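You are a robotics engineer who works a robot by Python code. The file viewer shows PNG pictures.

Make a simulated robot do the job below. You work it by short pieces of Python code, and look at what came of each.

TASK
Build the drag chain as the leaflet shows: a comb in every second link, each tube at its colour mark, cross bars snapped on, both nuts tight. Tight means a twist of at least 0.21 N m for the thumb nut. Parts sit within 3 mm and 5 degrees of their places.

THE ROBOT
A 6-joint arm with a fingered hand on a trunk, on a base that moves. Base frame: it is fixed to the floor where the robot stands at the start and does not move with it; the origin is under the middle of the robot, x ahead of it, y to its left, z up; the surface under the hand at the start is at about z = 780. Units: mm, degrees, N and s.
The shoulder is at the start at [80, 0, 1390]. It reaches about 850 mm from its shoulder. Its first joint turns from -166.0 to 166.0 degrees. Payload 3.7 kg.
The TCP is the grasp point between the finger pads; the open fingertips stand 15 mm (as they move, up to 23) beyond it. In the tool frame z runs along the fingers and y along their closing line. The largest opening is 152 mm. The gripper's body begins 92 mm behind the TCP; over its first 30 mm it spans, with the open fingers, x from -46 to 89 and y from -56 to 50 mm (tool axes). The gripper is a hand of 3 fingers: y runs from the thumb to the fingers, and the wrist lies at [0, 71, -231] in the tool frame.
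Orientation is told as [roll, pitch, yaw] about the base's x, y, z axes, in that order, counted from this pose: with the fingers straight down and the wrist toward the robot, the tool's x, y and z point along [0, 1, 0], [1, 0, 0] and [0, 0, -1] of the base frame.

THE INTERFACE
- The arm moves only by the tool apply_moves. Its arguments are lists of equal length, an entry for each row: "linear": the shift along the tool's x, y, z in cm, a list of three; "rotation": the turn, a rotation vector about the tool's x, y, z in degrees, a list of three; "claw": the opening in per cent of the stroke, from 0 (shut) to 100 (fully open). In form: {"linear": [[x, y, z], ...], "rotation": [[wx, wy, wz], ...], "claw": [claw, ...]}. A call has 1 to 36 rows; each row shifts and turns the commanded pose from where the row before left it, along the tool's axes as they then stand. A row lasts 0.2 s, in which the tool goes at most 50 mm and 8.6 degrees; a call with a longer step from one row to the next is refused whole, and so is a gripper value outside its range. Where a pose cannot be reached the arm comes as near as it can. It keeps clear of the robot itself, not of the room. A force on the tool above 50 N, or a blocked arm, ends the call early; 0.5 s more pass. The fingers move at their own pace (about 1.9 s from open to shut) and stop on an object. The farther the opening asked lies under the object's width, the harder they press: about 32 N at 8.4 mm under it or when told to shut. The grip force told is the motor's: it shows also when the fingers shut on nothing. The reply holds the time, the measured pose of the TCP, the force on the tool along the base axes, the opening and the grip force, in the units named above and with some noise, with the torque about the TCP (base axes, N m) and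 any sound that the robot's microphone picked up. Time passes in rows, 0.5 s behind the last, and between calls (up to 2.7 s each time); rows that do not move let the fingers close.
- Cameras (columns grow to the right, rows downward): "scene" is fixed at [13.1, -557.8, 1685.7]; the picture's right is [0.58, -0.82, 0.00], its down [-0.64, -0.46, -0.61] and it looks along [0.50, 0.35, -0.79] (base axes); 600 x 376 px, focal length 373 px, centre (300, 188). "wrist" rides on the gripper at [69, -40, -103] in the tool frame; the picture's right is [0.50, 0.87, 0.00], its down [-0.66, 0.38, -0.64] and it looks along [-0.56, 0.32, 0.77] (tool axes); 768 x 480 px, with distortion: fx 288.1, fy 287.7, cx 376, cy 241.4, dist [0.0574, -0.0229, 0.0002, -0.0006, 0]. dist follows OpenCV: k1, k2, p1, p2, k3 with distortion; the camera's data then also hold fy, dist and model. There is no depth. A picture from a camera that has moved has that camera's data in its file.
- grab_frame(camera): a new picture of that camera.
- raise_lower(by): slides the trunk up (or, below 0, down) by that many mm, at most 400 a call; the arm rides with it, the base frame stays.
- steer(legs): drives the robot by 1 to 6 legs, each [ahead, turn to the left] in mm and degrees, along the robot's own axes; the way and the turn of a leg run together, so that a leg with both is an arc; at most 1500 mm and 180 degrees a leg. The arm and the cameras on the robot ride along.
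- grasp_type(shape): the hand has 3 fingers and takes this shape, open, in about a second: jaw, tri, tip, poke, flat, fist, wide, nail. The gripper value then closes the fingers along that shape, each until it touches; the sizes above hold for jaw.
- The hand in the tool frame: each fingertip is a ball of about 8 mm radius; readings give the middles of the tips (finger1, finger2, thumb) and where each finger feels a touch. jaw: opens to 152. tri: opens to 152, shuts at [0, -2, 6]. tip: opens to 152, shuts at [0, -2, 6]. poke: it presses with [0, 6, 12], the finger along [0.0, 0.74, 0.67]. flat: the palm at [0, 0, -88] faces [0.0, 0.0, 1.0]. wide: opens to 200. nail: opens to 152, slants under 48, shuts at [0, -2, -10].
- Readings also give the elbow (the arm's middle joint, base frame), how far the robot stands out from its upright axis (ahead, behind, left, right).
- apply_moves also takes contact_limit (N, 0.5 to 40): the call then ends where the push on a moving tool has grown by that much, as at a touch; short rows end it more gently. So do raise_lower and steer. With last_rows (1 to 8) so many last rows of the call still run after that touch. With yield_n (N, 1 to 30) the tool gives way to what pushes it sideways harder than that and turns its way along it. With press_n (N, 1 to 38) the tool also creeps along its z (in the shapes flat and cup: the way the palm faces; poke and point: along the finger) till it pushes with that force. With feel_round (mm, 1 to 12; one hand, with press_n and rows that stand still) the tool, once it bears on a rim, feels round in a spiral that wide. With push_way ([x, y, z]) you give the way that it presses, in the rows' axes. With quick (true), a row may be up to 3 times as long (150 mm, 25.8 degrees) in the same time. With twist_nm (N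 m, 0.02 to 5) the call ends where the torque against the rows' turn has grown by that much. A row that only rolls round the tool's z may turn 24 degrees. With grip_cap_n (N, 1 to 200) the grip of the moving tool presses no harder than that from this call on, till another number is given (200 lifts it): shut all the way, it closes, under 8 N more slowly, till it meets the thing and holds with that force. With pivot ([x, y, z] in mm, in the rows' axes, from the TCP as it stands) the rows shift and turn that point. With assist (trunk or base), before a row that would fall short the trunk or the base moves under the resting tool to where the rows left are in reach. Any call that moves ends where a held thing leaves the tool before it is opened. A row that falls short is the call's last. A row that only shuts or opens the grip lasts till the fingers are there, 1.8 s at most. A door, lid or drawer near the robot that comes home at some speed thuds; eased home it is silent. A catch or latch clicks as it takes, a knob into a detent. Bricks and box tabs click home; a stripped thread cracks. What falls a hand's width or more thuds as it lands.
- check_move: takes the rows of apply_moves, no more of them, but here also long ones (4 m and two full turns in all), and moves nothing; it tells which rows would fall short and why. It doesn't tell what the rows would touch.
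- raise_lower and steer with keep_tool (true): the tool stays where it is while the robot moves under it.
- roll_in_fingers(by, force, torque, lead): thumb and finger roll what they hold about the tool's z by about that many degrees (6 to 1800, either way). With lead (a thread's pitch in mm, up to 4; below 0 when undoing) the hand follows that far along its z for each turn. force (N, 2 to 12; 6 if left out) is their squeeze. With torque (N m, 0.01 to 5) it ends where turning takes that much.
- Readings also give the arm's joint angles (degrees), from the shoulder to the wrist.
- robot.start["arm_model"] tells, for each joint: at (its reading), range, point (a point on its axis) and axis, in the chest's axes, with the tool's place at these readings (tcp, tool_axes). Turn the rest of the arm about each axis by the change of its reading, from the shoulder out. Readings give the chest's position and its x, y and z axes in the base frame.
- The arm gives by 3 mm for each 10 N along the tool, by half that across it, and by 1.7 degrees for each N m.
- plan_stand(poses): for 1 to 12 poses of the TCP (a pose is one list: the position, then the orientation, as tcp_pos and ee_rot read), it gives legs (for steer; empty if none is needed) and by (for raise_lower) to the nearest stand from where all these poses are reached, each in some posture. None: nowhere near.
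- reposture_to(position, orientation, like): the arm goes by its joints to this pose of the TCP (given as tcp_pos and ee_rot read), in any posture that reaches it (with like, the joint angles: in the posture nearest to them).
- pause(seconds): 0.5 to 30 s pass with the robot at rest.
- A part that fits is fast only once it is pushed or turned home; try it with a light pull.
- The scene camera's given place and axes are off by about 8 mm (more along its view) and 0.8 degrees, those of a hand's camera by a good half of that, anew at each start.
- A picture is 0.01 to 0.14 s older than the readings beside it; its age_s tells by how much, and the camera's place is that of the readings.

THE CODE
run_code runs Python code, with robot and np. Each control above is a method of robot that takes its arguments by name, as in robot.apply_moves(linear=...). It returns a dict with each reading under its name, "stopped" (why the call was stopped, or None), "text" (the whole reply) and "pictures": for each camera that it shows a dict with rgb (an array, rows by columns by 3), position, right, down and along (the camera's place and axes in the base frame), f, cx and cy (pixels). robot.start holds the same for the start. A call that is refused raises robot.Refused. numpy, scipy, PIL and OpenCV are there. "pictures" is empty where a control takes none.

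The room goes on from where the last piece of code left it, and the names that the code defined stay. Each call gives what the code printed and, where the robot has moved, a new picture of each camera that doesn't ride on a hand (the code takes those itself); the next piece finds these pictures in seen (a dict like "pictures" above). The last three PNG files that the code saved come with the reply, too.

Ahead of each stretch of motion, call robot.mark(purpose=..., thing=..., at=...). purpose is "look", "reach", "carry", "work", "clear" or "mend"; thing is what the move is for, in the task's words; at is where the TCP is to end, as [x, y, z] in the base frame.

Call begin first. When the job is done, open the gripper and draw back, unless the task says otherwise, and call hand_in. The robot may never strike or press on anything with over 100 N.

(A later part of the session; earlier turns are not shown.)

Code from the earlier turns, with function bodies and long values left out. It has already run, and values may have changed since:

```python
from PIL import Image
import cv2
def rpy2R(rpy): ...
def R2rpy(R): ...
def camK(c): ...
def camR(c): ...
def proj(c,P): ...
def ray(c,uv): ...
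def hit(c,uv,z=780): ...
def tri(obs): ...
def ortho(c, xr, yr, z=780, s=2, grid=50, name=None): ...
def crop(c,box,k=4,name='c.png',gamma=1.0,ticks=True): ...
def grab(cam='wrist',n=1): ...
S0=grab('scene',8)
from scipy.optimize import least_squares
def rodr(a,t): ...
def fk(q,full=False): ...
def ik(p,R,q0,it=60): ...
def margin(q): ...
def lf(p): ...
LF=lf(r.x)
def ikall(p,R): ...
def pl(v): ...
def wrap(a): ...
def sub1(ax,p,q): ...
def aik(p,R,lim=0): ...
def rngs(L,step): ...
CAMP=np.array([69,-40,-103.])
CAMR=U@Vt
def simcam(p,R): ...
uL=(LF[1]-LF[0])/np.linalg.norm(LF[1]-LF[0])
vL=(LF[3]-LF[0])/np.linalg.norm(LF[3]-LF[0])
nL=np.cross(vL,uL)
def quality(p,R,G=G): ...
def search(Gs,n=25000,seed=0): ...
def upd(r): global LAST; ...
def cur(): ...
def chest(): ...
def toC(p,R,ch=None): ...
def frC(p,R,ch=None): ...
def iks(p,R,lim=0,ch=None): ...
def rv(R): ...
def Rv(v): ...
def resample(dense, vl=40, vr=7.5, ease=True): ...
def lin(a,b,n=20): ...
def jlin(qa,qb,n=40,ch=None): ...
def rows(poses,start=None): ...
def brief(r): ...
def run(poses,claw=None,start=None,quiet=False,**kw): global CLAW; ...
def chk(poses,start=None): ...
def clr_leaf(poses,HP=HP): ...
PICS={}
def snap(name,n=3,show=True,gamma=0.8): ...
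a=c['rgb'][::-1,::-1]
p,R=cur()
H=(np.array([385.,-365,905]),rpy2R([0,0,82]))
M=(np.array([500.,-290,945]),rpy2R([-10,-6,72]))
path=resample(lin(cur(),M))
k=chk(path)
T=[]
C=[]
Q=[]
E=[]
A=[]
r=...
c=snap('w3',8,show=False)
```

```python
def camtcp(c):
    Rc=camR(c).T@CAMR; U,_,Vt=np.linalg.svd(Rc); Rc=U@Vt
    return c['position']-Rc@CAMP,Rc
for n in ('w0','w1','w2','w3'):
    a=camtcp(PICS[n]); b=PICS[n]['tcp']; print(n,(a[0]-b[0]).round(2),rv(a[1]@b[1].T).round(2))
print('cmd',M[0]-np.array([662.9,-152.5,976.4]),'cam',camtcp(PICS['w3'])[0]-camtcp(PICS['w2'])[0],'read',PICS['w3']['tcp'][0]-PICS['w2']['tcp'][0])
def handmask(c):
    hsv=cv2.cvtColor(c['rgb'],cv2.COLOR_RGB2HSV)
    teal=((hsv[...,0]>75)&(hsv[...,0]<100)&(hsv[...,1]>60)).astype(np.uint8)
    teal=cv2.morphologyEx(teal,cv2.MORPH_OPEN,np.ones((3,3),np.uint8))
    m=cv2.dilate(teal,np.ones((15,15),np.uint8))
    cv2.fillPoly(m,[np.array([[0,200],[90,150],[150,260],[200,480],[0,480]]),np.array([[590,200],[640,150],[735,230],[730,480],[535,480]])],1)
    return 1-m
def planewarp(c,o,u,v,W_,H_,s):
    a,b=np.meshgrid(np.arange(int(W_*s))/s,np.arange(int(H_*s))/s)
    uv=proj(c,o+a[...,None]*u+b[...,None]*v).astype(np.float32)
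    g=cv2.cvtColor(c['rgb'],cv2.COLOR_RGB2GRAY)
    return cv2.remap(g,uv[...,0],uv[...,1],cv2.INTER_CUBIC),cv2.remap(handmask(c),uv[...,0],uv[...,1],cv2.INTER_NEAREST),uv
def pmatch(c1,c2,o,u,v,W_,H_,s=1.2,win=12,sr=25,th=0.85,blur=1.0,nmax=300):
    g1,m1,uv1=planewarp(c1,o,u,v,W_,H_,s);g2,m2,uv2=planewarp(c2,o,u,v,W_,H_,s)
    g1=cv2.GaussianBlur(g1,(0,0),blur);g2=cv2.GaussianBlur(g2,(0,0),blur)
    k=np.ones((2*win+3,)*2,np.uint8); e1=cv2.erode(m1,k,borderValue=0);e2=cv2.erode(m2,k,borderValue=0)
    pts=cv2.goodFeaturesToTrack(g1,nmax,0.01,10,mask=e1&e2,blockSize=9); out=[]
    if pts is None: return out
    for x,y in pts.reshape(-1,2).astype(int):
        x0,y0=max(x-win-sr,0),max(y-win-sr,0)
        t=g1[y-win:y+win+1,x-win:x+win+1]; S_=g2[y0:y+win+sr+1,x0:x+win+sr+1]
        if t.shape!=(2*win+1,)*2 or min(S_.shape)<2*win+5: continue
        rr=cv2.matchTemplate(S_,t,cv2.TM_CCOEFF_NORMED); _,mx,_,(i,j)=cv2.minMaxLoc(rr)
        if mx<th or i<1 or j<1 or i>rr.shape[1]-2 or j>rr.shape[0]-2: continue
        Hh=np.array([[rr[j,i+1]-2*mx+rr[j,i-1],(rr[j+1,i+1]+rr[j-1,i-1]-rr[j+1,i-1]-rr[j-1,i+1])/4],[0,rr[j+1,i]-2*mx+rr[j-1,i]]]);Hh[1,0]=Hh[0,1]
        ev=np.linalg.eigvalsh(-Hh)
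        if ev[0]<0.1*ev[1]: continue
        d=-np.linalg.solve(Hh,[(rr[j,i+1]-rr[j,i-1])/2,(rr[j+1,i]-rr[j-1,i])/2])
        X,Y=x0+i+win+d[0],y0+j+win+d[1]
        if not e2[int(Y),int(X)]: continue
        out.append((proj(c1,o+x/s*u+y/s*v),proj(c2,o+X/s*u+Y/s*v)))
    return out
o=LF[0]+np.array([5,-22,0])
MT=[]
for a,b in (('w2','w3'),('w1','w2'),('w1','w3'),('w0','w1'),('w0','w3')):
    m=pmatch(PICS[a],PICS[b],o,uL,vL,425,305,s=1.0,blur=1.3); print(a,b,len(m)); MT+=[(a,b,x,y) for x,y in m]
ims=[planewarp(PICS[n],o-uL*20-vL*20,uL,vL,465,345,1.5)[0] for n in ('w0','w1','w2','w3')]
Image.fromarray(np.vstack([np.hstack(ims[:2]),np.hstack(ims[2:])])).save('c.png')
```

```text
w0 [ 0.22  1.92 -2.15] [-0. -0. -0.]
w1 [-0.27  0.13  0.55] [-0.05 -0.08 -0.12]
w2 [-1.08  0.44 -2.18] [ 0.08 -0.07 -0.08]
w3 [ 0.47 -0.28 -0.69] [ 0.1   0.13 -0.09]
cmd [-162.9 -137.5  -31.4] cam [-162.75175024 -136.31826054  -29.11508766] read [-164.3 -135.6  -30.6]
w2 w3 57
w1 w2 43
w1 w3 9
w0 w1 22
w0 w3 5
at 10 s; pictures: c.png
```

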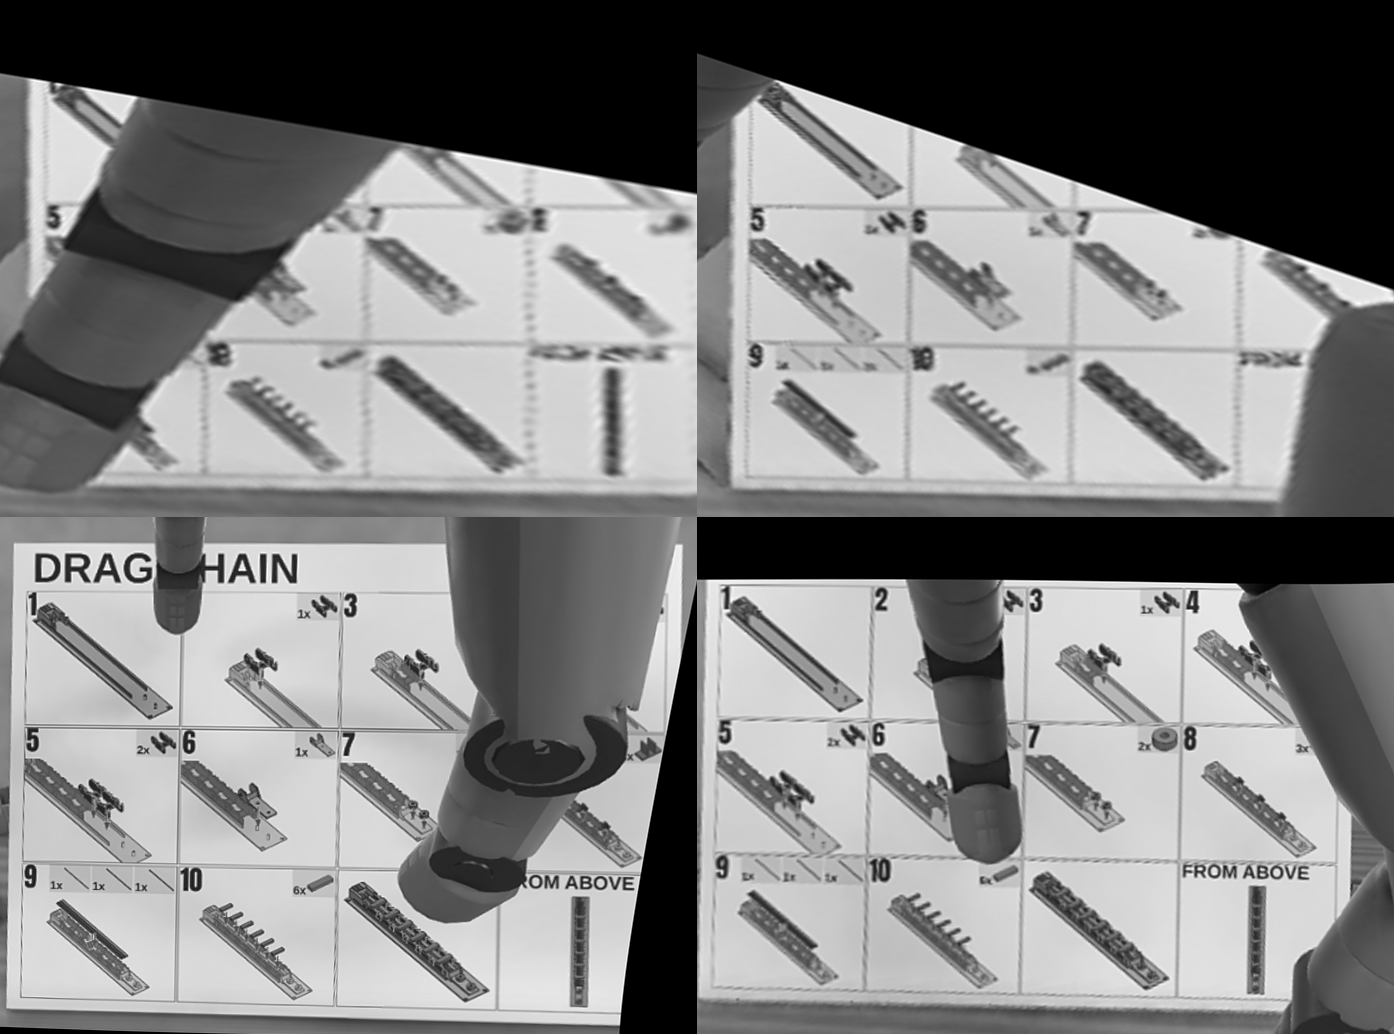

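```python
def meantcp(c):
    a=camtcp(c); b=c['tcp']
    return (a[0]+b[0])/2, Rv(rv(a[1]@b[1].T)/2)@b[1]
MOUNT=np.zeros(6)
def mkcam(c,p,R,m=None):
    m=MOUNT if m is None else m
    d=dict(c); d['position']=p+R@(CAMP+m[:3]); M=CAMR@Rv(m[3:]).T@R.T; d['right'],d['down'],d['along']=M; return d
def cal(c): 
    if isinstance(c,str): c=PICS[c]
    return mkcam(c,*meantcp(c))
def toolcam(c): return mkcam(c,np.zeros(3),np.eye(3))
TM=[]
for a,b in (('w0','w1'),('w1','w2'),('w0','w3'),('w1','w3')):
    m=pmatch(PICS[a],PICS[b],np.array([1000,500,785.]),np.array([0,-1.,0]),np.array([-1.,0,0]),1100,680,s=1.0,win=14,sr=14,th=0.88,blur=1.0); print(a,b,len(m)); TM+=[(a,b,x,y) for x,y in m]
def BA(MT,TM,names,verbose=True):
    idx={n:i for i,n in enumerate(names)}; base={n:meantcp(PICS[n]) for n in names}
    def groups(Ms):
        g={}
        for a,b,x,y in Ms: g.setdefault((a,b),[]).append(np.r_[x,y])
        return {k:np.array(v) for k,v in g.items()}
    gL,gT=groups(MT),groups(TM)
    def cams(x): return {n:mkcam(PICS[n],base[n][0]+x[10+6*i:13+6*i],Rv(x[13+6*i:16+6*i])@base[n][1],x[:6]) for n,i in idx.items()}
    def res(x):
        C=cams(x); out=[]
        n=nL+uL*x[6]/100+vL*x[7]/100; n/=np.linalg.norm(n); o_=LF.mean(0)+nL*x[8]
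        for (a,b),v in gL.items():
            d=ray(C[a],v[:,:2]); t=((o_-C[a]['position'])@n)/(d@n); P=C[a]['position']+d*t[:,None]
            out.append((proj(C[b],P)-v[:,2:]).ravel()/0.4)
        for (a,b),v in gT.items():
            da=ray(C[a],v[:,:2]);db=ray(C[b],v[:,2:]); bl=C[b]['position']-C[a]['position']; nn=np.cross(bl,da); nn/=np.linalg.norm(nn,axis=1)[:,None]
            out.append((nn*db).sum(1)*288/0.6)
        return np.concatenate(out)
    def full(x):
        r=res(x); r=np.sign(r)*np.sqrt(2*np.log1p(r*r/2))
        pr=x[10:].reshape(-1,6)/np.array([.7,.7,.7,.07,.07,.07])
        return np.r_[r,pr.ravel(),x[:3]/3,x[3:6]/0.4,x[9]]
    r=least_squares(full,np.zeros(10+6*len(names)))
    cov=np.linalg.inv(r.jac.T@r.jac)
    if verbose: print('mount',r.x[:6].round(2),'sd',np.sqrt(np.diag(cov))[:6].round(2),'leaf',r.x[6:9].round(1),'medres',np.median(np.abs(res(r.x))));print(r.x[10:].reshape(-1,6).round(2))
    return r.x,cams(r.x)
x,CC=BA(MT,TM,['w0','w1','w2','w3'])
P=np.array([np.r_[tri([(CC[a],u),(CC[b],v)])[0],tri([(CC[a],u),(CC[b],v)])[1][0]] for a,b,u,v in TM]); print(P[np.argsort(P[:,2])].round(1))
```

```text
w0 w1 147
w1 w2 0
w0 w3 2
w1 w3 2
mount [-1.03  1.71  1.6   0.33  0.38 -0.09] sd [1.92 1.91 2.18 0.11 0.09 0.13] leaf [-1.9 -0.8  5. ] medres 0.22110947660664237
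[[-0.22 -0.42  0.01  0.1  -0.05  0.01]
 [ 0.43  0.48 -0.37 -0.09  0.09 -0.04]
 [-0.19  0.04  0.45  0.02 -0.02  0.03]
 [-0.02 -0.1  -0.08 -0.01 -0.01 -0.  ]]
[[ 6.133e+02 -1.665e+02  7.792e+02  5.000e-01]
 [ 7.604e+02  2.119e+02  7.813e+02  4.000e-01]
 [ 5.914e+02  1.536e+02  7.815e+02  1.200e+00]
 [ 6.131e+02 -1.632e+02  7.828e+02  1.300e+00]
 [ 5.480e+02  1.401e+02  7.833e+02  2.000e-01]
 [ 5.203e+02 -1.801e+02  7.837e+02  7.000e-01]
 [ 9.136e+02  1.130e+01  7.841e+02  1.000e-01]
 [ 6.309e+02 -1.680e+02  7.849e+02  3.600e+00]
 [ 7.674e+02  2.082e+02  7.849e+02  2.000e-01]
 [ 7.966e+02  2.293e+02  7.853e+02  2.000e-01]
 [ 9.266e+02  1.693e+02  7.857e+02  1.000e-01]
 [ 8.960e+02  1.028e+02  7.858e+02  3.000e-01]
 [ 9.053e+02  2.120e+01  7.860e+02  1.000e-01]
 [ 7.433e+02  1.391e+02  7.861e+02  3.000e-01]
 [ 8.784e+02  9.810e+01  7.861e+02  0.000e+00]
 [ 7.741e+02  2.257e+02  7.862e+02  2.000e-01]
 [ 6.478e+02  1.459e+02  7.867e+02  2.000e-01]
 [ 7.976e+02  8.060e+01  7.867e+02  1.000e-01]
 [ 9.226e+02  1.096e+02  7.867e+02  1.000e-01]
 [ 7.874e+02  3.283e+02  7.868e+02  1.000e-01]
 [ 7.573e+02  1.389e+02  7.869e+02  3.000e-01]
 [ 7.657e+02  7.070e+01  7.869e+02  3.000e-01]
 [ 9.170e+02  1.819e+02  7.871e+02  0.000e+00]
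 [ 8.162e+02  1.748e+02  7.873e+02  1.000e-01]
 [ 7.063e+02  3.696e+02  7.874e+02  0.000e+00]
 [ 9.015e+02  9.090e+01  7.876e+02  2.000e-01]
 [ 7.963e+02  2.875e+02  7.881e+02  1.000e-01]
 [ 9.005e+02  1.214e+02  7.882e+02  1.000e-01]
 [ 9.207e+02  3.650e+01  7.883e+02  0.000e+00]
 [ 8.420e+02  2.467e+02  7.883e+02  2.000e-01]
 [ 8.784e+02  2.110e+02  7.886e+02  1.000e-01]
 [ 9.687e+02  3.620e+01  7.887e+02  1.000e-01]
 [ 7.980e+02  3.298e+02  7.887e+02  1.000e-01]
 [ 6.681e+02  3.442e+02  7.887e+02  1.000e-01]
 [ 9.104e+02  1.132e+02  7.887e+02  1.000e-01]
 [ 7.877e+02  9.120e+01  7.888e+02  1.000e-01]
 [ 6.873e+02  1.494e+02  7.888e+02  6.000e-01]
 [ 7.678e+02 -3.200e+00  7.889e+02  3.000e-01]
 [ 8.295e+02  2.987e+02  7.890e+02  2.000e-01]
 [ 9.041e+02  1.466e+02  7.893e+02  1.000e-01]
 [ 8.178e+02  2.850e+01  7.894e+02  2.000e-01]
 [ 8.040e+02  2.268e+02  7.895e+02  4.000e-01]
 [ 6.802e+02  3.366e+02  7.896e+02  1.000e-01]
 [ 8.240e+02  1.030e+01  7.897e+02  1.000e-01]
 [ 7.739e+02  1.530e+01  7.898e+02  4.000e-01]
 [ 7.747e+02  5.840e+01  7.900e+02  1.000e-01]
 [ 8.312e+02  1.807e+02  7.902e+02  5.000e-01]
 [ 9.070e+02  1.947e+02  7.904e+02  0.000e+00]
 [ 9.123e+02  1.446e+02  7.904e+02  1.000e-01]
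 [ 7.734e+02  8.800e+01  7.905e+02  0.000e+00]
 [ 7.552e+02  1.303e+02  7.906e+02  0.000e+00]
 [ 8.746e+02 -1.527e+02  7.907e+02  3.000e-01]
 [ 8.631e+02 -1.508e+02  7.907e+02  3.000e-01]
 [ 7.811e+02  7.870e+01  7.907e+02  2.000e-01]
 [ 8.988e+02  2.154e+02  7.910e+02  2.000e-01]
 [ 8.740e+02 -1.405e+02  7.912e+02  3.000e-01]
 [ 8.952e+02  2.011e+02  7.913e+02  1.000e-01]
 [ 8.049e+02  3.270e+01  7.916e+02  1.000e-01]
 [ 8.645e+02  3.057e+02  7.918e+02  0.000e+00]
 [ 5.462e+02  1.506e+02  7.918e+02  1.000e-01]
 [ 8.198e+02 -3.300e+00  7.919e+02  1.000e-01]
 [ 7.913e+02  2.450e+01  7.919e+02  4.000e-01]
 [ 8.857e+02  1.966e+02  7.919e+02  0.000e+00]
 [ 8.769e+02 -1.645e+02  7.920e+02  7.000e-01]
 [ 9.418e+02  4.070e+01  7.921e+02  2.000e-01]
 [ 5.519e+02  1.585e+02  7.921e+02  1.000e-01]
 [ 8.058e+02  2.892e+02  7.923e+02  1.000e-01]
 [ 8.695e+02  1.893e+02  7.927e+02  2.000e-01]
 [ 9.553e+02  3.090e+01  7.927e+02  2.000e-01]
 [ 7.311e+02  1.802e+02  7.931e+02  1.000e-01]
 [ 7.492e+02  1.949e+02  7.931e+02  5.000e-01]
 [ 7.455e+02  1.545e+02  7.932e+02  0.000e+00]
 [ 6.870e+02  2.775e+02  7.932e+02  1.000e-01]
 [ 8.106e+02  1.630e+01  7.933e+02  2.000e-01]
 [ 6.545e+02  3.830e+02  7.934e+02  1.000e-01]
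 [ 6.961e+02  2.971e+02  7.936e+02  4.000e-01]
 [ 7.455e+02  3.079e+02  7.940e+02  1.000e-01]
 [ 6.628e+02  3.918e+02  7.940e+02  1.000e-01]
 [ 7.969e+02 -1.500e+01  7.950e+02  1.000e+00]
 [ 7.306e+02  1.711e+02  7.950e+02  0.000e+00]
 [ 6.942e+02  3.313e+02  7.957e+02  1.000e-01]
 [ 6.842e+02 -2.744e+02  7.959e+02  2.000e-01]
 [ 6.941e+02 -1.732e+02  7.959e+02  2.000e-01]
 [ 6.908e+02  3.430e+02  7.965e+02  2.000e-01]
 [ 8.066e+02  2.135e+02  7.965e+02  6.000e-01]
 [ 7.736e+02  5.600e+01  7.965e+02  3.000e-01]
 [ 7.529e+02  1.259e+02  7.967e+02  1.000e-01]
 [ 7.440e+02  2.964e+02  7.968e+02  1.000e-01]
 [ 8.303e+02  1.673e+02  7.969e+02  4.000e-01]
 [ 6.981e+02  3.508e+02  7.970e+02  2.000e-01]
 [ 6.951e+02  2.810e+02  7.970e+02  0.000e+00]
 [ 6.931e+02  2.610e+02  7.971e+02  0.000e+00]
 [ 5.747e+02  2.342e+02  7.972e+02  5.000e-01]
 [ 6.975e+02  2.716e+02  7.974e+02  2.000e-01]
 [ 8.207e+02  2.294e+02  7.975e+02  4.000e-01]
 [ 6.877e+02 -2.407e+02  7.976e+02  0.000e+00]
 [ 5.481e+02  1.434e+02  7.978e+02  3.000e-01]
 [ 7.467e+02  2.874e+02  7.982e+02  0.000e+00]
 [ 7.393e+02  1.820e+02  7.983e+02  1.000e-01]
 [ 6.233e+02 -1.284e+02  7.988e+02  0.000e+00]
 [ 9.314e+02  3.480e+01  7.988e+02  2.000e-01]
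 [ 5.872e+02  1.390e+02  8.008e+02  2.000e-01]
 [ 6.888e+02 -2.530e+02  8.014e+02  1.000e-01]
 [ 6.958e+02 -2.413e+02  8.020e+02  0.000e+00]
 [ 6.658e+02  2.154e+02  8.022e+02  1.000e-01]
 [ 5.953e+02  1.319e+02  8.037e+02  1.000e-01]
 [ 6.520e+02  1.504e+02  8.037e+02  6.000e-01]
 [ 7.813e+02  8.800e+01  8.042e+02  0.000e+00]
 [ 6.194e+02 -1.339e+02  8.046e+02  0.000e+00]
 [ 7.423e+02  1.799e+02  8.046e+02  1.000e-01]
 [ 7.981e+02  3.219e+02  8.047e+02  0.000e+00]
 [ 5.993e+02  1.430e+02  8.049e+02  1.000e-01]
 [ 8.567e+02  1.801e+02  8.053e+02  0.000e+00]
 [ 6.859e+02 -3.474e+02  8.063e+02  2.000e-01]
 [ 6.953e+02 -2.474e+02  8.065e+02  1.000e-01]
 [ 5.559e+02  1.461e+02  8.066e+02  1.000e-01]
 [ 5.712e+02  1.491e+02  8.073e+02  4.000e-01]
 [ 5.729e+02  1.612e+02  8.076e+02  6.000e-01]
 [ 6.122e+02 -1.505e+02  8.077e+02  1.000e-01]
 [ 6.211e+02  2.197e+02  8.084e+02  1.000e-01]
 [ 8.300e+02  1.699e+02  8.091e+02  1.000e-01]
 [ 6.498e+02  1.378e+02  8.093e+02  1.000e-01]
 [ 6.156e+02 -1.550e+02  8.100e+02  4.000e-01]
 [ 8.151e+02  2.247e+02  8.105e+02  1.000e-01]
 [ 8.176e+02  2.163e+02  8.116e+02  0.000e+00]
 [ 8.407e+02  1.792e+02  8.117e+02  1.000e-01]
 [ 7.801e+02  6.990e+01  8.125e+02  1.000e-01]
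 [ 7.511e+02  1.344e+02  8.130e+02  1.000e-01]
 [ 7.879e+02  8.320e+01  8.139e+02  0.000e+00]
 [ 7.784e+02  8.540e+01  8.144e+02  0.000e+00]
 [ 8.409e+02  1.711e+02  8.154e+02  1.000e-01]
 [ 8.026e+02  3.246e+02  8.164e+02  2.000e-01]
 [ 7.596e+02  1.310e+02  8.173e+02  2.000e-01]
 [ 8.432e+02  2.742e+02  8.185e+02  1.000e+00]
 [ 7.882e+02  1.484e+02  8.185e+02  2.000e-01]
 [ 8.560e+02  2.896e+02  8.186e+02  1.000e-01]
 [ 8.424e+02  2.870e+02  8.188e+02  1.000e-01]
 [ 8.011e+02  1.559e+02  8.190e+02  1.000e-01]
 [ 8.317e+02  2.754e+02  8.191e+02  1.000e+00]
 [ 7.709e+02  2.052e+02  8.198e+02  2.000e-01]
 [ 8.294e+02  2.911e+02  8.204e+02  2.000e-01]
 [ 8.195e+02  1.652e+02  8.205e+02  2.000e-01]
 [ 7.558e+02  1.906e+02  8.206e+02  2.000e-01]
 [ 7.742e+02  1.399e+02  8.210e+02  3.000e-01]
 [ 8.175e+02  2.841e+02  8.227e+02  7.000e-01]
 [ 7.622e+02  1.386e+02  8.263e+02  2.100e+00]
 [ 7.011e+02 -2.117e+02  8.278e+02  0.000e+00]
 [ 6.923e+02 -2.154e+02  8.279e+02  2.000e-01]
 [ 7.006e+02 -2.156e+02  8.304e+02  1.000e-01]
 [ 7.073e+02 -2.079e+02  8.366e+02  1.000e-01]
 [ 7.119e+02 -1.925e+02  8.410e+02  0.000e+00]]
at 10 s; pictures: none, as the robot has not moved
```

```python
MOUNT=x[:6].copy(); ZT=786.
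c=cal('w3')
def cp(pts,org,k): return (np.array(pts,float)+.5)/k-.5+np.array(org)
a=hit(c,cp([[768,215],[1228,670],[272,352],[775,805],[965,958]],(155,0),7),ZT); print(a.round(1))
d=a[0]-a[1]; print('E phi',np.degrees(np.arctan2(d[1],d[0])),np.linalg.norm(d))
for z in (816,820,824): print(z,hit(c,cp([[683,348],[727,400],[690,470],[632,420],[915,572],[955,610],[912,668],[868,632],[430,725],[470,762],[445,815],[393,772]],(155,0),7),z)[:,:2].round(1).tolist())
for n in ('w0','w1'): ortho(cal(n),(400,560),(150,350),z=ZT+35,s=5,grid=20,name='o_'+n+'.png')
# scene camera check
ortho(S0,(300,700),(-640,-150),z=ZT+17,s=3,name='o3.png')
```

```text
[[ 486.1 -369.1  786. ]
 [ 520.2 -321.3  786. ]
 [ 509.4 -420.1  786. ]
 [ 548.2 -374.4  786. ]
 [ 564.2 -352.2  786. ]]
E phi -125.50705164751432 58.65341671382171
816 [[488.0, -369.9], [491.5, -366.5], [498.3, -370.6], [495.1, -375.3], [503.0, -350.3], [505.8, -346.6], [512.5, -351.0], [509.8, -355.2], [529.2, -399.9], [532.5, -396.7], [539.2, -400.5], [535.4, -404.8]]
820 [[486.4, -368.7], [489.8, -365.4], [496.5, -369.4], [493.4, -374.0], [501.1, -349.5], [503.9, -345.9], [510.4, -350.2], [507.8, -354.3], [526.9, -398.2], [530.1, -395.0], [536.7, -398.8], [532.9, -403.0]]
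824 [[484.8, -367.6], [488.2, -364.3], [494.8, -368.2], [491.7, -372.7], [499.3, -348.7], [502.0, -345.1], [508.4, -349.4], [505.8, -353.4], [524.5, -396.4], [527.6, -393.4], [534.1, -397.0], [530.4, -401.1]]
at 10 s; pictures: o_w0.png, o_w1.png, o3.png
```

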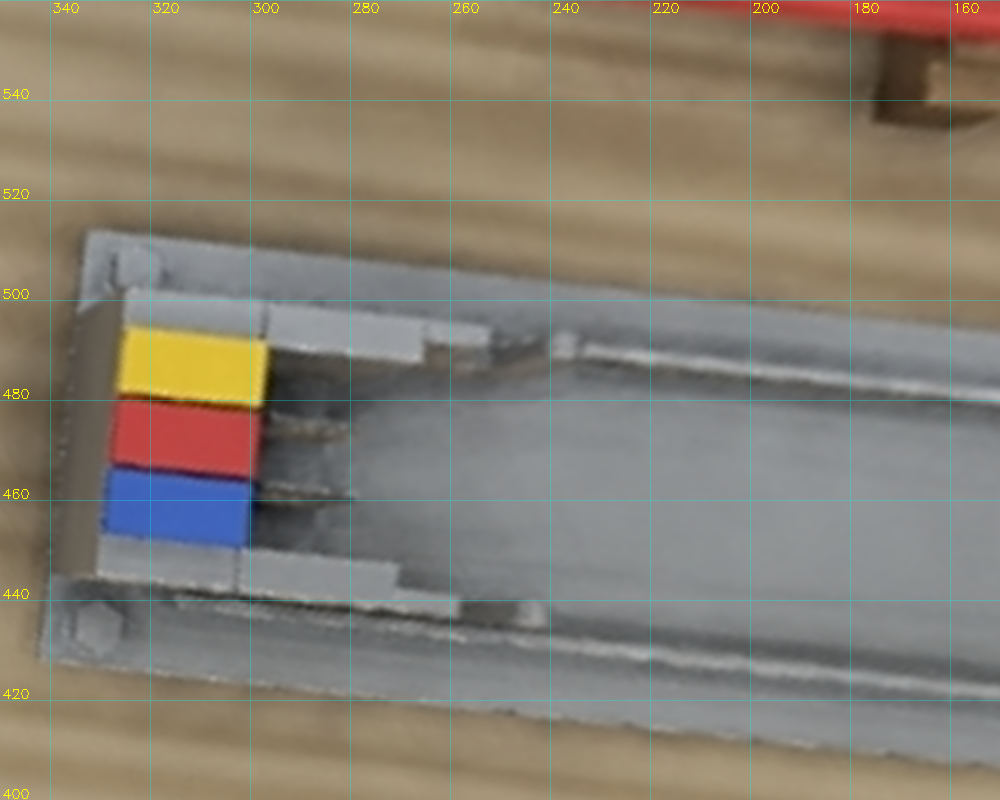

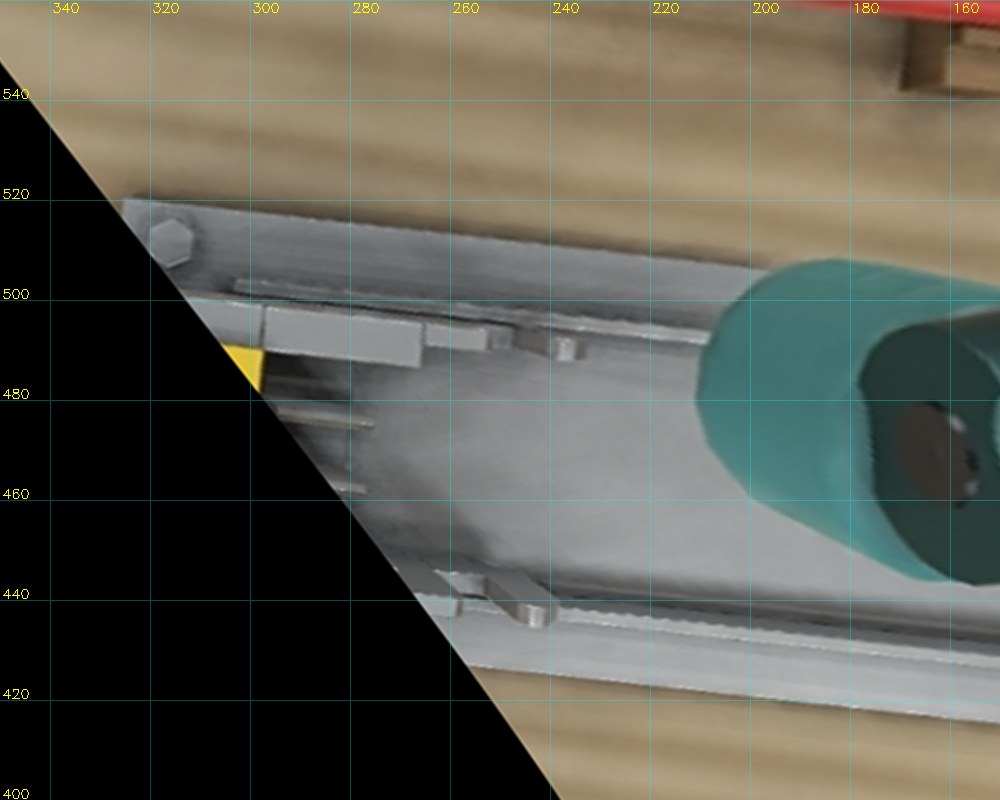

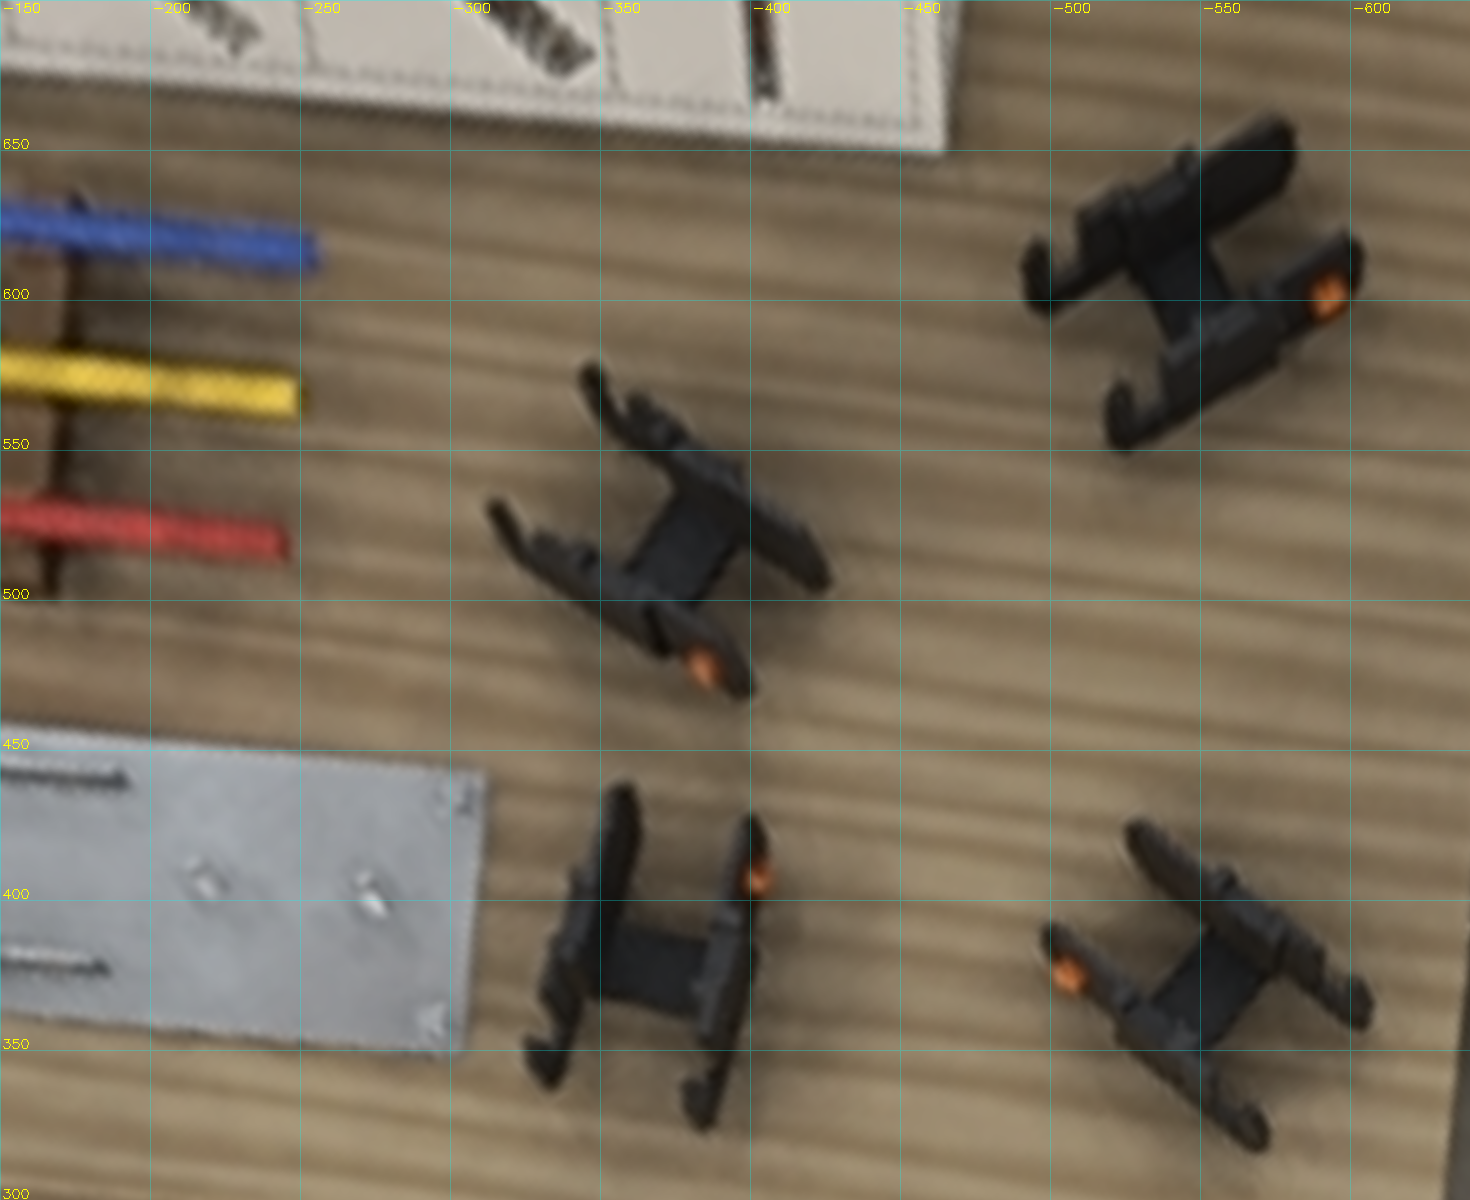

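```python
RAILPHI=85.0; SLOT0=np.array([464.5,248.]); PITCH=68
def dirv(a): return np.array([np.cos(np.radians(a)),np.sin(np.radians(a))])
def linkgrasp(cen,phi,opt=-120,z=812):
    sgn=1 if opt in (-120,0,120) else -1
    xy=np.array(cen)+dirv(phi)*(6-sgn*21.4)
    return np.r_[xy,z],rpy2R([0,0,phi+opt])
LINKS={'E':((518.5,-374),234.5),'C':((380,-368),-13),'D':((378,-552),52),'F':((603,-548),-60),'B':((782,170),210),'A':((825,308),193)}
def seat(k): return SLOT0-dirv(RAILPHI)*PITCH*(k-0.5)
def mkch(sx,sy,hd,z):
    A=Rv([0,0,hd]); return np.array([sx,sy,z])-A@np.array([80,0,0]),A
def good(p,R,ch,lim=4,j3=22):
    return [q for q in aik(*toC(p,R,ch),lim) if q[3]>=j3 and q[5]<0]
def zrange(p,R,sx,sy,up=60,hd=0):
    ok=[]
    for z in range(1150,1481,15):
        ch=mkch(sx,sy,hd,z)
        a=good(p,R,ch)
        if a and good(p+[0,0,up],R,ch): ok.append(z); br='L' if a[0][6]<0 else 'R'
    return (br,ok[0],ok[-1]) if ok else None
for sx,sy in ((160,-150),(200,-200),(240,-180),(280,-200),(240,-250),(300,-150)):
    print(sx,sy)
    print('   ',{n:zrange(*linkgrasp(*LINKS[n]),sx,sy) for n in 'ECDF'})
    print('   ',{k:zrange(*linkgrasp(seat(k),RAILPHI),sx,sy) for k in range(1,7)})
```

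```text
160 -150
    {'E': ('L', 1195, 1480), 'C': ('R', 1420, 1480), 'D': None, 'F': ('R', 1150, 1330)}
    {1: ('R', 1345, 1420), 2: ('R', 1405, 1465), 3: ('R', 1450, 1480), 4: ('R', 1480, 1480), 5: None, 6: None}
200 -200
    {'E': ('L', 1240, 1480), 'C': ('R', 1435, 1480), 'D': None, 'F': ('R', 1150, 1420)}
    {1: ('R', 1300, 1405), 2: ('R', 1360, 1465), 3: ('R', 1420, 1480), 4: ('R', 1465, 1480), 5: None, 6: None}
240 -180
    {'E': ('L', 1240, 1480), 'C': ('R', 1465, 1480), 'D': None, 'F': ('R', 1150, 1435)}
    {1: ('R', 1330, 1450), 2: ('R', 1375, 1480), 3: ('R', 1420, 1480), 4: ('R', 1465, 1480), 5: None, 6: None}
280 -200
    {'E': ('L', 1255, 1480), 'C': None, 'D': None, 'F': ('R', 1195, 1480)}
    {1: ('R', 1300, 1465), 2: ('R', 1360, 1480), 3: ('R', 1390, 1480), 4: ('R', 1435, 1480), 5: ('R', 1480, 1480), 6: None}
240 -250
    {'E': ('L', 1270, 1480), 'C': ('R', 1435, 1480), 'D': None, 'F': ('R', 1180, 1480)}
    {1: ('R', 1255, 1390), 2: ('R', 1315, 1450), 3: ('R', 1375, 1480), 4: ('R', 1420, 1480), 5: ('R', 1465, 1480), 6: None}
300 -150
    {'E': ('L', 1240, 1480), 'C': None, 'D': None, 'F': ('R', 1180, 1450)}
    {1: ('R', 1330, 1480), 2: ('R', 1375, 1480), 3: ('R', 1420, 1480), 4: ('R', 1465, 1480), 5: None, 6: None}
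at 10 s; pictures: none, as the robot has not moved
```

```python
def zr(p,R,sx,sy,up=50):
    ok=[]
    for z in range(1180,1481,30):
        ch=mkch(sx,sy,0,z); a=good(p,R,ch,4,25)
        if a and good(p+[0,0,up],R,ch,3,25): ok.append(z); br='L' if a[0][6]<0 else 'R'
    return f"{br}{ok[0]}-{ok[-1]}" if ok else '----------'
for sy in (-200,-250,-300,-350):
  for sx in (100,150,200,250):
    print(sx,sy)
    for opt in (-120,60):
        print('  ',opt,' '.join(n+':'+zr(*linkgrasp(*LINKS[n],opt),sx,sy) for n in 'ECDF'),'|',' '.join(str(k)+':'+zr(*linkgrasp(seat(k),RAILPHI,opt),sx,sy) for k in range(1,5)))
```

```text
100 -200
   -120 E:L1180-1480 C:R1360-1480 D:---------- F:R1180-1300 | 1:R1240-1270 2:R1330-1360 3:R1390-1420 4:R1450-1450
   60 E:---------- C:L1420-1480 D:L1180-1480 F:---------- | 1:L1180-1210 2:L1210-1360 3:L1270-1420 4:L1270-1480
150 -200
   -120 E:L1210-1480 C:R1390-1480 D:---------- F:R1180-1360 | 1:R1270-1360 2:R1360-1420 3:R1390-1450 4:R1450-1480
   60 E:---------- C:L1420-1480 D:L1240-1480 F:---------- | 1:L1210-1300 2:L1270-1390 3:L1300-1450 4:L1300-1480
200 -200
   -120 E:L1240-1480 C:R1420-1480 D:---------- F:R1180-1420 | 1:R1300-1390 2:R1360-1450 3:R1420-1480 4:R1450-1480
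   60 E:---------- C:L1420-1480 D:L1420-1480 F:---------- | 1:L1270-1330 2:L1330-1420 3:L1330-1480 4:L1330-1480
250 -200
   -120 E:L1240-1480 C:R1450-1480 D:---------- F:R1180-1450 | 1:R1300-1420 2:R1360-1480 3:R1390-1480 4:R1450-1480
   60 E:---------- C:L1390-1480 D:---------- F:---------- | 1:L1330-1360 2:L1360-1450 3:L1390-1480 4:L1390-1480
100 -250
   -120 E:L1210-1480 C:R1330-1480 D:---------- F:R1180-1360 | 1:R1180-1180 2:R1270-1300 3:R1360-1390 4:R1390-1420
   60 E:---------- C:L1450-1480 D:L1180-1480 F:---------- | 1:---------- 2:L1180-1270 3:L1240-1390 4:L1270-1450
150 -250
   -120 E:L1240-1480 C:R1360-1480 D:---------- F:R1180-1420 | 1:R1210-1270 2:R1300-1360 3:R1360-1420 4:R1420-1480
   60 E:---------- C:L1450-1480 D:L1210-1480 F:---------- | 1:---------- 2:L1240-1330 3:L1300-1420 4:L1300-1480
200 -250
   -120 E:L1240-1480 C:R1390-1480 D:---------- F:R1180-1450 | 1:R1240-1330 2:R1300-1420 3:R1360-1480 4:R1420-1480
   60 E:---------- C:L1450-1480 D:L1270-1480 F:---------- | 1:L1210-1240 2:L1300-1360 3:L1330-1450 4:L1360-1480
250 -250
   -120 E:L1270-1480 C:R1450-1480 D:---------- F:R1180-1480 | 1:R1240-1390 2:R1300-1450 3:R1360-1480 4:R1420-1480
   60 E:---------- C:L1450-1480 D:---------- F:---------- | 1:L1270-1270 2:L1330-1390 3:L1360-1450 4:L1390-1480
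100 -300
   -120 E:L1240-1480 C:R1300-1480 D:---------- F:R1180-1390 | 1:---------- 2:R1210-1240 3:R1300-1330 4:R1360-1390
   60 E:---------- C:L1480-1480 D:L1210-1480 F:---------- | 1:---------- 2:---------- 3:L1210-1300 4:L1240-1390
150 -300
   -120 E:L1240-1480 C:R1330-1480 D:---------- F:R1180-1450 | 1:R1180-1180 2:R1240-1300 3:R1330-1390 4:R1390-1450
   60 E:R1480-1480 C:L1480-1480 D:L1240-1480 F:---------- | 1:---------- 2:L1180-1210 3:L1270-1360 4:L1300-1420
200 -300
   -120 E:L1270-1480 C:R1360-1480 D:---------- F:R1180-1480 | 1:R1180-1270 2:R1270-1360 3:R1330-1450 4:R1390-1480
   60 E:---------- C:L1480-1480 D:L1240-1480 F:---------- | 1:---------- 2:L1240-1270 3:L1300-1390 4:L1330-1450
250 -300
   -120 E:L1270-1480 C:R1390-1480 D:---------- F:R1180-1480 | 1:R1180-1330 2:R1270-1420 3:R1330-1480 4:R1360-1480
   60 E:---------- C:L1480-1480 D:L1330-1480 F:---------- | 1:---------- 2:L1300-1300 3:L1360-1420 4:L1390-1480
100 -350
   -120 E:L1240-1480 C:R1270-1480 D:---------- F:R1180-1420 | 1:---------- 2:---------- 3:R1240-1270 4:R1330-1360
   60 E:R1450-1450 C:---------- D:L1240-1480 F:---------- | 1:---------- 2:---------- 3:L1180-1210 4:L1240-1330
150 -350
   -120 E:L1270-1480 C:R1300-1480 D:---------- F:R1180-1450 | 1:---------- 2:R1180-1240 3:R1270-1330 4:R1330-1420
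   60 E:R1480-1480 C:---------- D:L1240-1480 F:---------- | 1:---------- 2:---------- 3:L1210-1270 4:L1270-1390
200 -350
   -120 E:L1300-1480 C:R1330-1480 D:---------- F:R1180-1480 | 1:---------- 2:R1180-1300 3:R1270-1390 4:R1330-1450
   60 E:R1480-1480 C:---------- D:L1270-1480 F:---------- | 1:---------- 2:---------- 3:L1270-1300 4:L1330-1420
250 -350
   -120 E:L1300-1480 C:R1360-1480 D:---------- F:R1210-1480 | 1:R1180-1210 2:R1210-1360 3:R1270-1420 4:R1330-1480
   60 E:---------- C:---------- D:L1300-1480 F:---------- | 1:---------- 2:---------- 3:L1300-1330 4:L1360-1420
at 10 s; pictures: none, as the robot has not moved
```

```python
robot.mark(purpose='reach',thing='link 1',at=[527,-362,812])
r=upd(robot.steer(legs=[[0,-50],[200,0]],keep_tool=True)); print(r['text'])
c=snap('w4')
```

```text
time_s: 20.1
tcp_pos: [501.4, -291.0, 945.3]
ee_rot: [-9.8, -5.8, 72.3]
force: [-0.1, -0.5, -0.1]
ft_torque: [-0.01, 0.01, -0.01]
opening: 108.7
grasp_force: 0.1
shape: jaw
fingertips: [[56.4, 33.5, 6.4], [-56.5, 33.4, 6.1], [0.4, -64.5, 6.4]]
joint angles: [-38.5, 11.2, 0.0, 113.0, -39.1, -114.0, -98.5]
elbow: [245.5, -190.1, 1061.2]
trunk travel left (down, up): [-750.0, 90.0]
robot x, y, heading: [95.2, -111.0, -49.0]
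stands out: [451.0, 268.0, 304.0, 304.0]
chest position: [96.3, -111.2, 1390.1]
chest axes: [[0.6545, -0.7561, -0.0005], [0.7561, 0.6545, -0.0001], [0.0004, -0.0004, 1.0]]
cut short: leg 2
at 20 s; pictures: scene, w4.png
```

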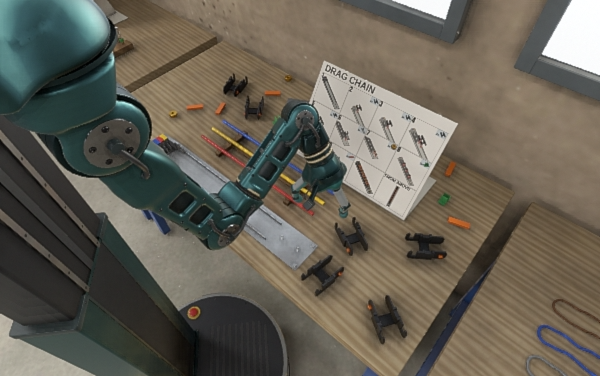

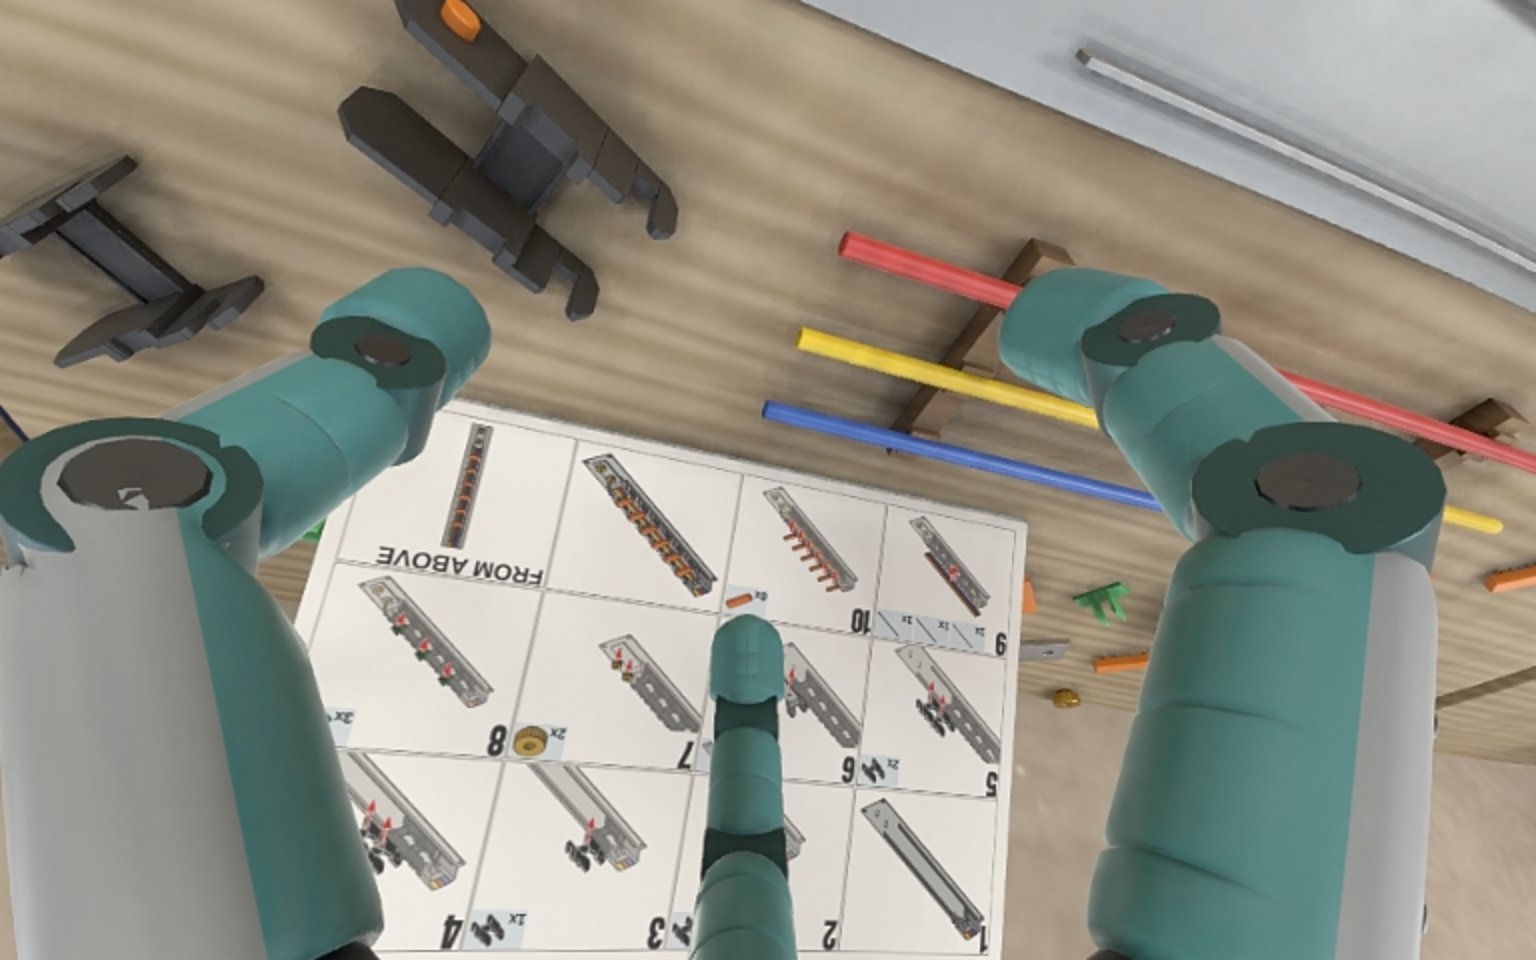

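```python
r=upd(robot.steer(legs=[[52,0]])); brief(r); print(r['robot x, y, heading'])
gp,gR=linkgrasp(*LINKS['E'])
H=(gp+[0,0,62],gR)
path=resample(lin(cur(),H)); print(clr_leaf(path),[len(iks(*p_,1)) for p_ in path],iks(*H))
k=chk(path)
if 'every row is in reach' in k['text']:
    r=run(path,62); print(r['fingertips']); c=snap('w5',4,gamma=0.6)
```

```text
time_s: 20.9 | tcp_pos: [541.6, -338.1, 940.8] | ee_rot: [-9.3, -6.1, 72.1] | force: [1.0, -0.6, -0.5] | ft_torque: [0.08, 0.09, 0.01] | opening: 108.7 | grasp_force: 0.1 | joint angles: [-38.4, 11.2, 0.0, 112.9, -39.0, -114.0, -98.6] {}
[128.7, -152.6, -49.4]
(113, 859) [1, 1, 1, 1, 1, 1, 1] [array([ -34.92109432,    4.57475201,    0.        ,  105.36642428,
        -30.60200246,  -82.7979009 , -132.36337934])]
check: every row is in reach
fingertips at the last pose, as now bent (base frame): [[458.0, -348.0, 872.0], [560.0, -302.0, 873.0], [549.0, -414.0, 874.0]]
time_s: 22.9 | tcp_pos: [521.6, -354.3, 879.4] | ee_rot: [-0.4, 0.7, 114.5] | force: [-0.4, -0.3, -0.2] | ft_torque: [-0.02, 0.0, -0.02] | opening: 93.2 | grasp_force: 0.1 | joint angles: [-35.0, 4.3, 0.0, 105.9, -30.6, -82.9, -132.3] {"joints allow a turn about the tool's z of": [50.0, -30.0]}
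   err [-5.8  7.2  5.4] [-0.47 -0.65  0.  ]
[[48.3, 27.5, 5.9], [-47.0, 26.9, 6.1], [-0.4, -56.0, 6.0]]
at 23 s; pictures: scene, w5.png
```

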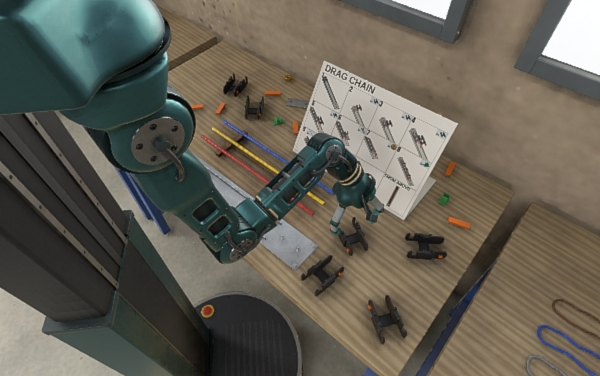

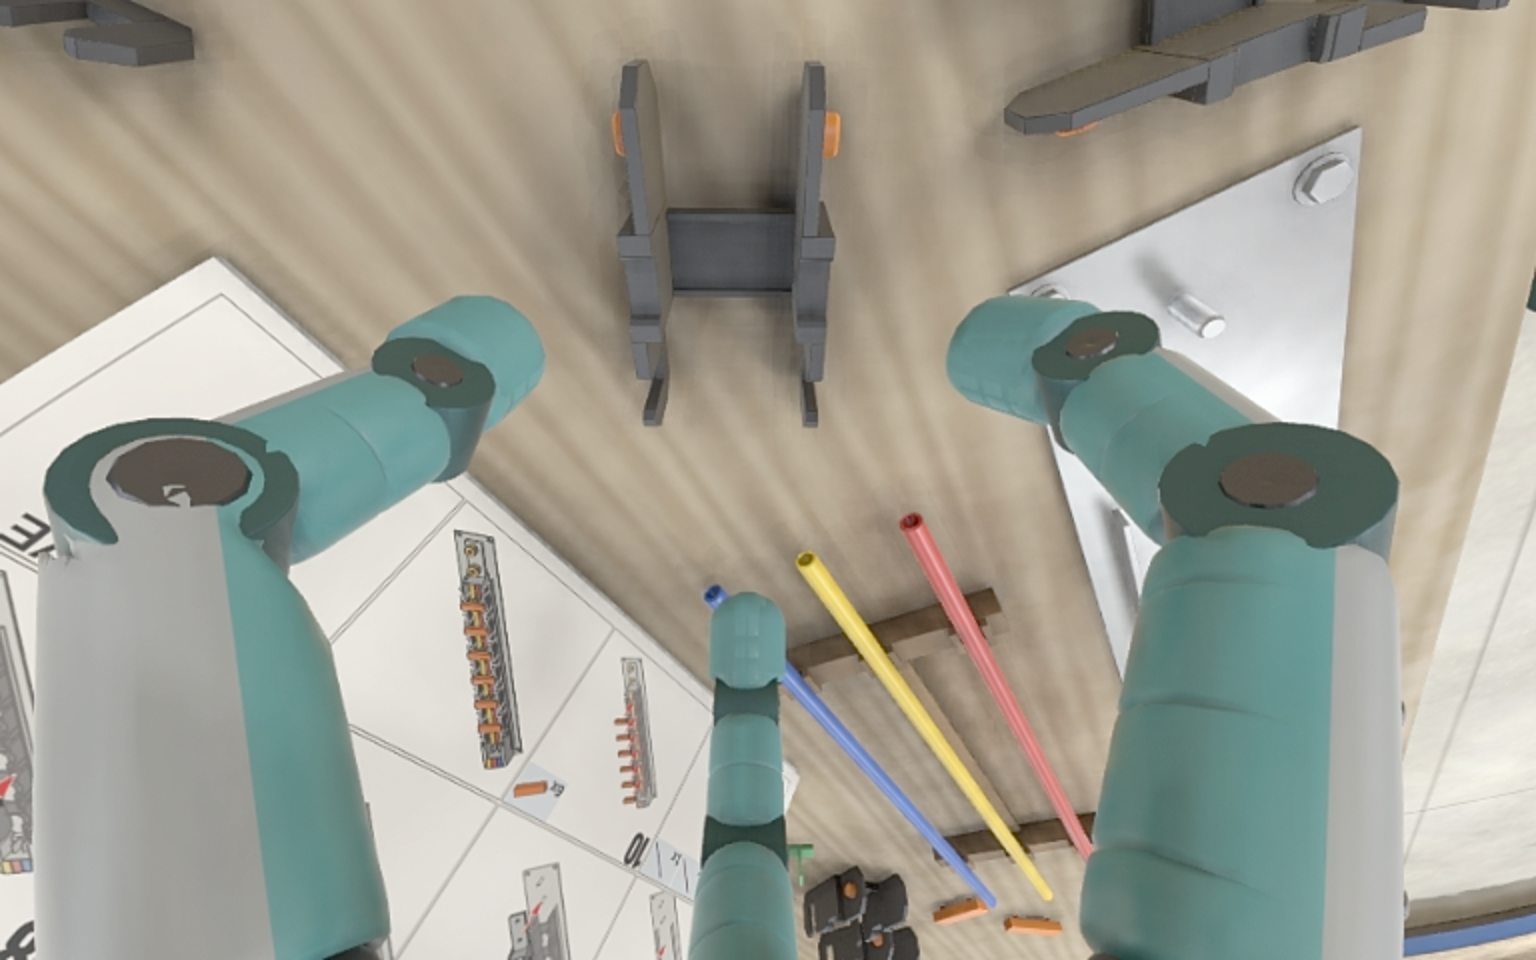

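```python
c=snap('w5',8,show=False)
crop(c,(295,20,435,225),6,'c.png',0.5)
crop(c,(495,0,768,80),6,'c2.png',0.5)
crop(PICS['w4'],(160,0,350,175),7,'c3.png',0.45)
```

```text
at 23 s; pictures: c.png, c2.png, c3.png
```

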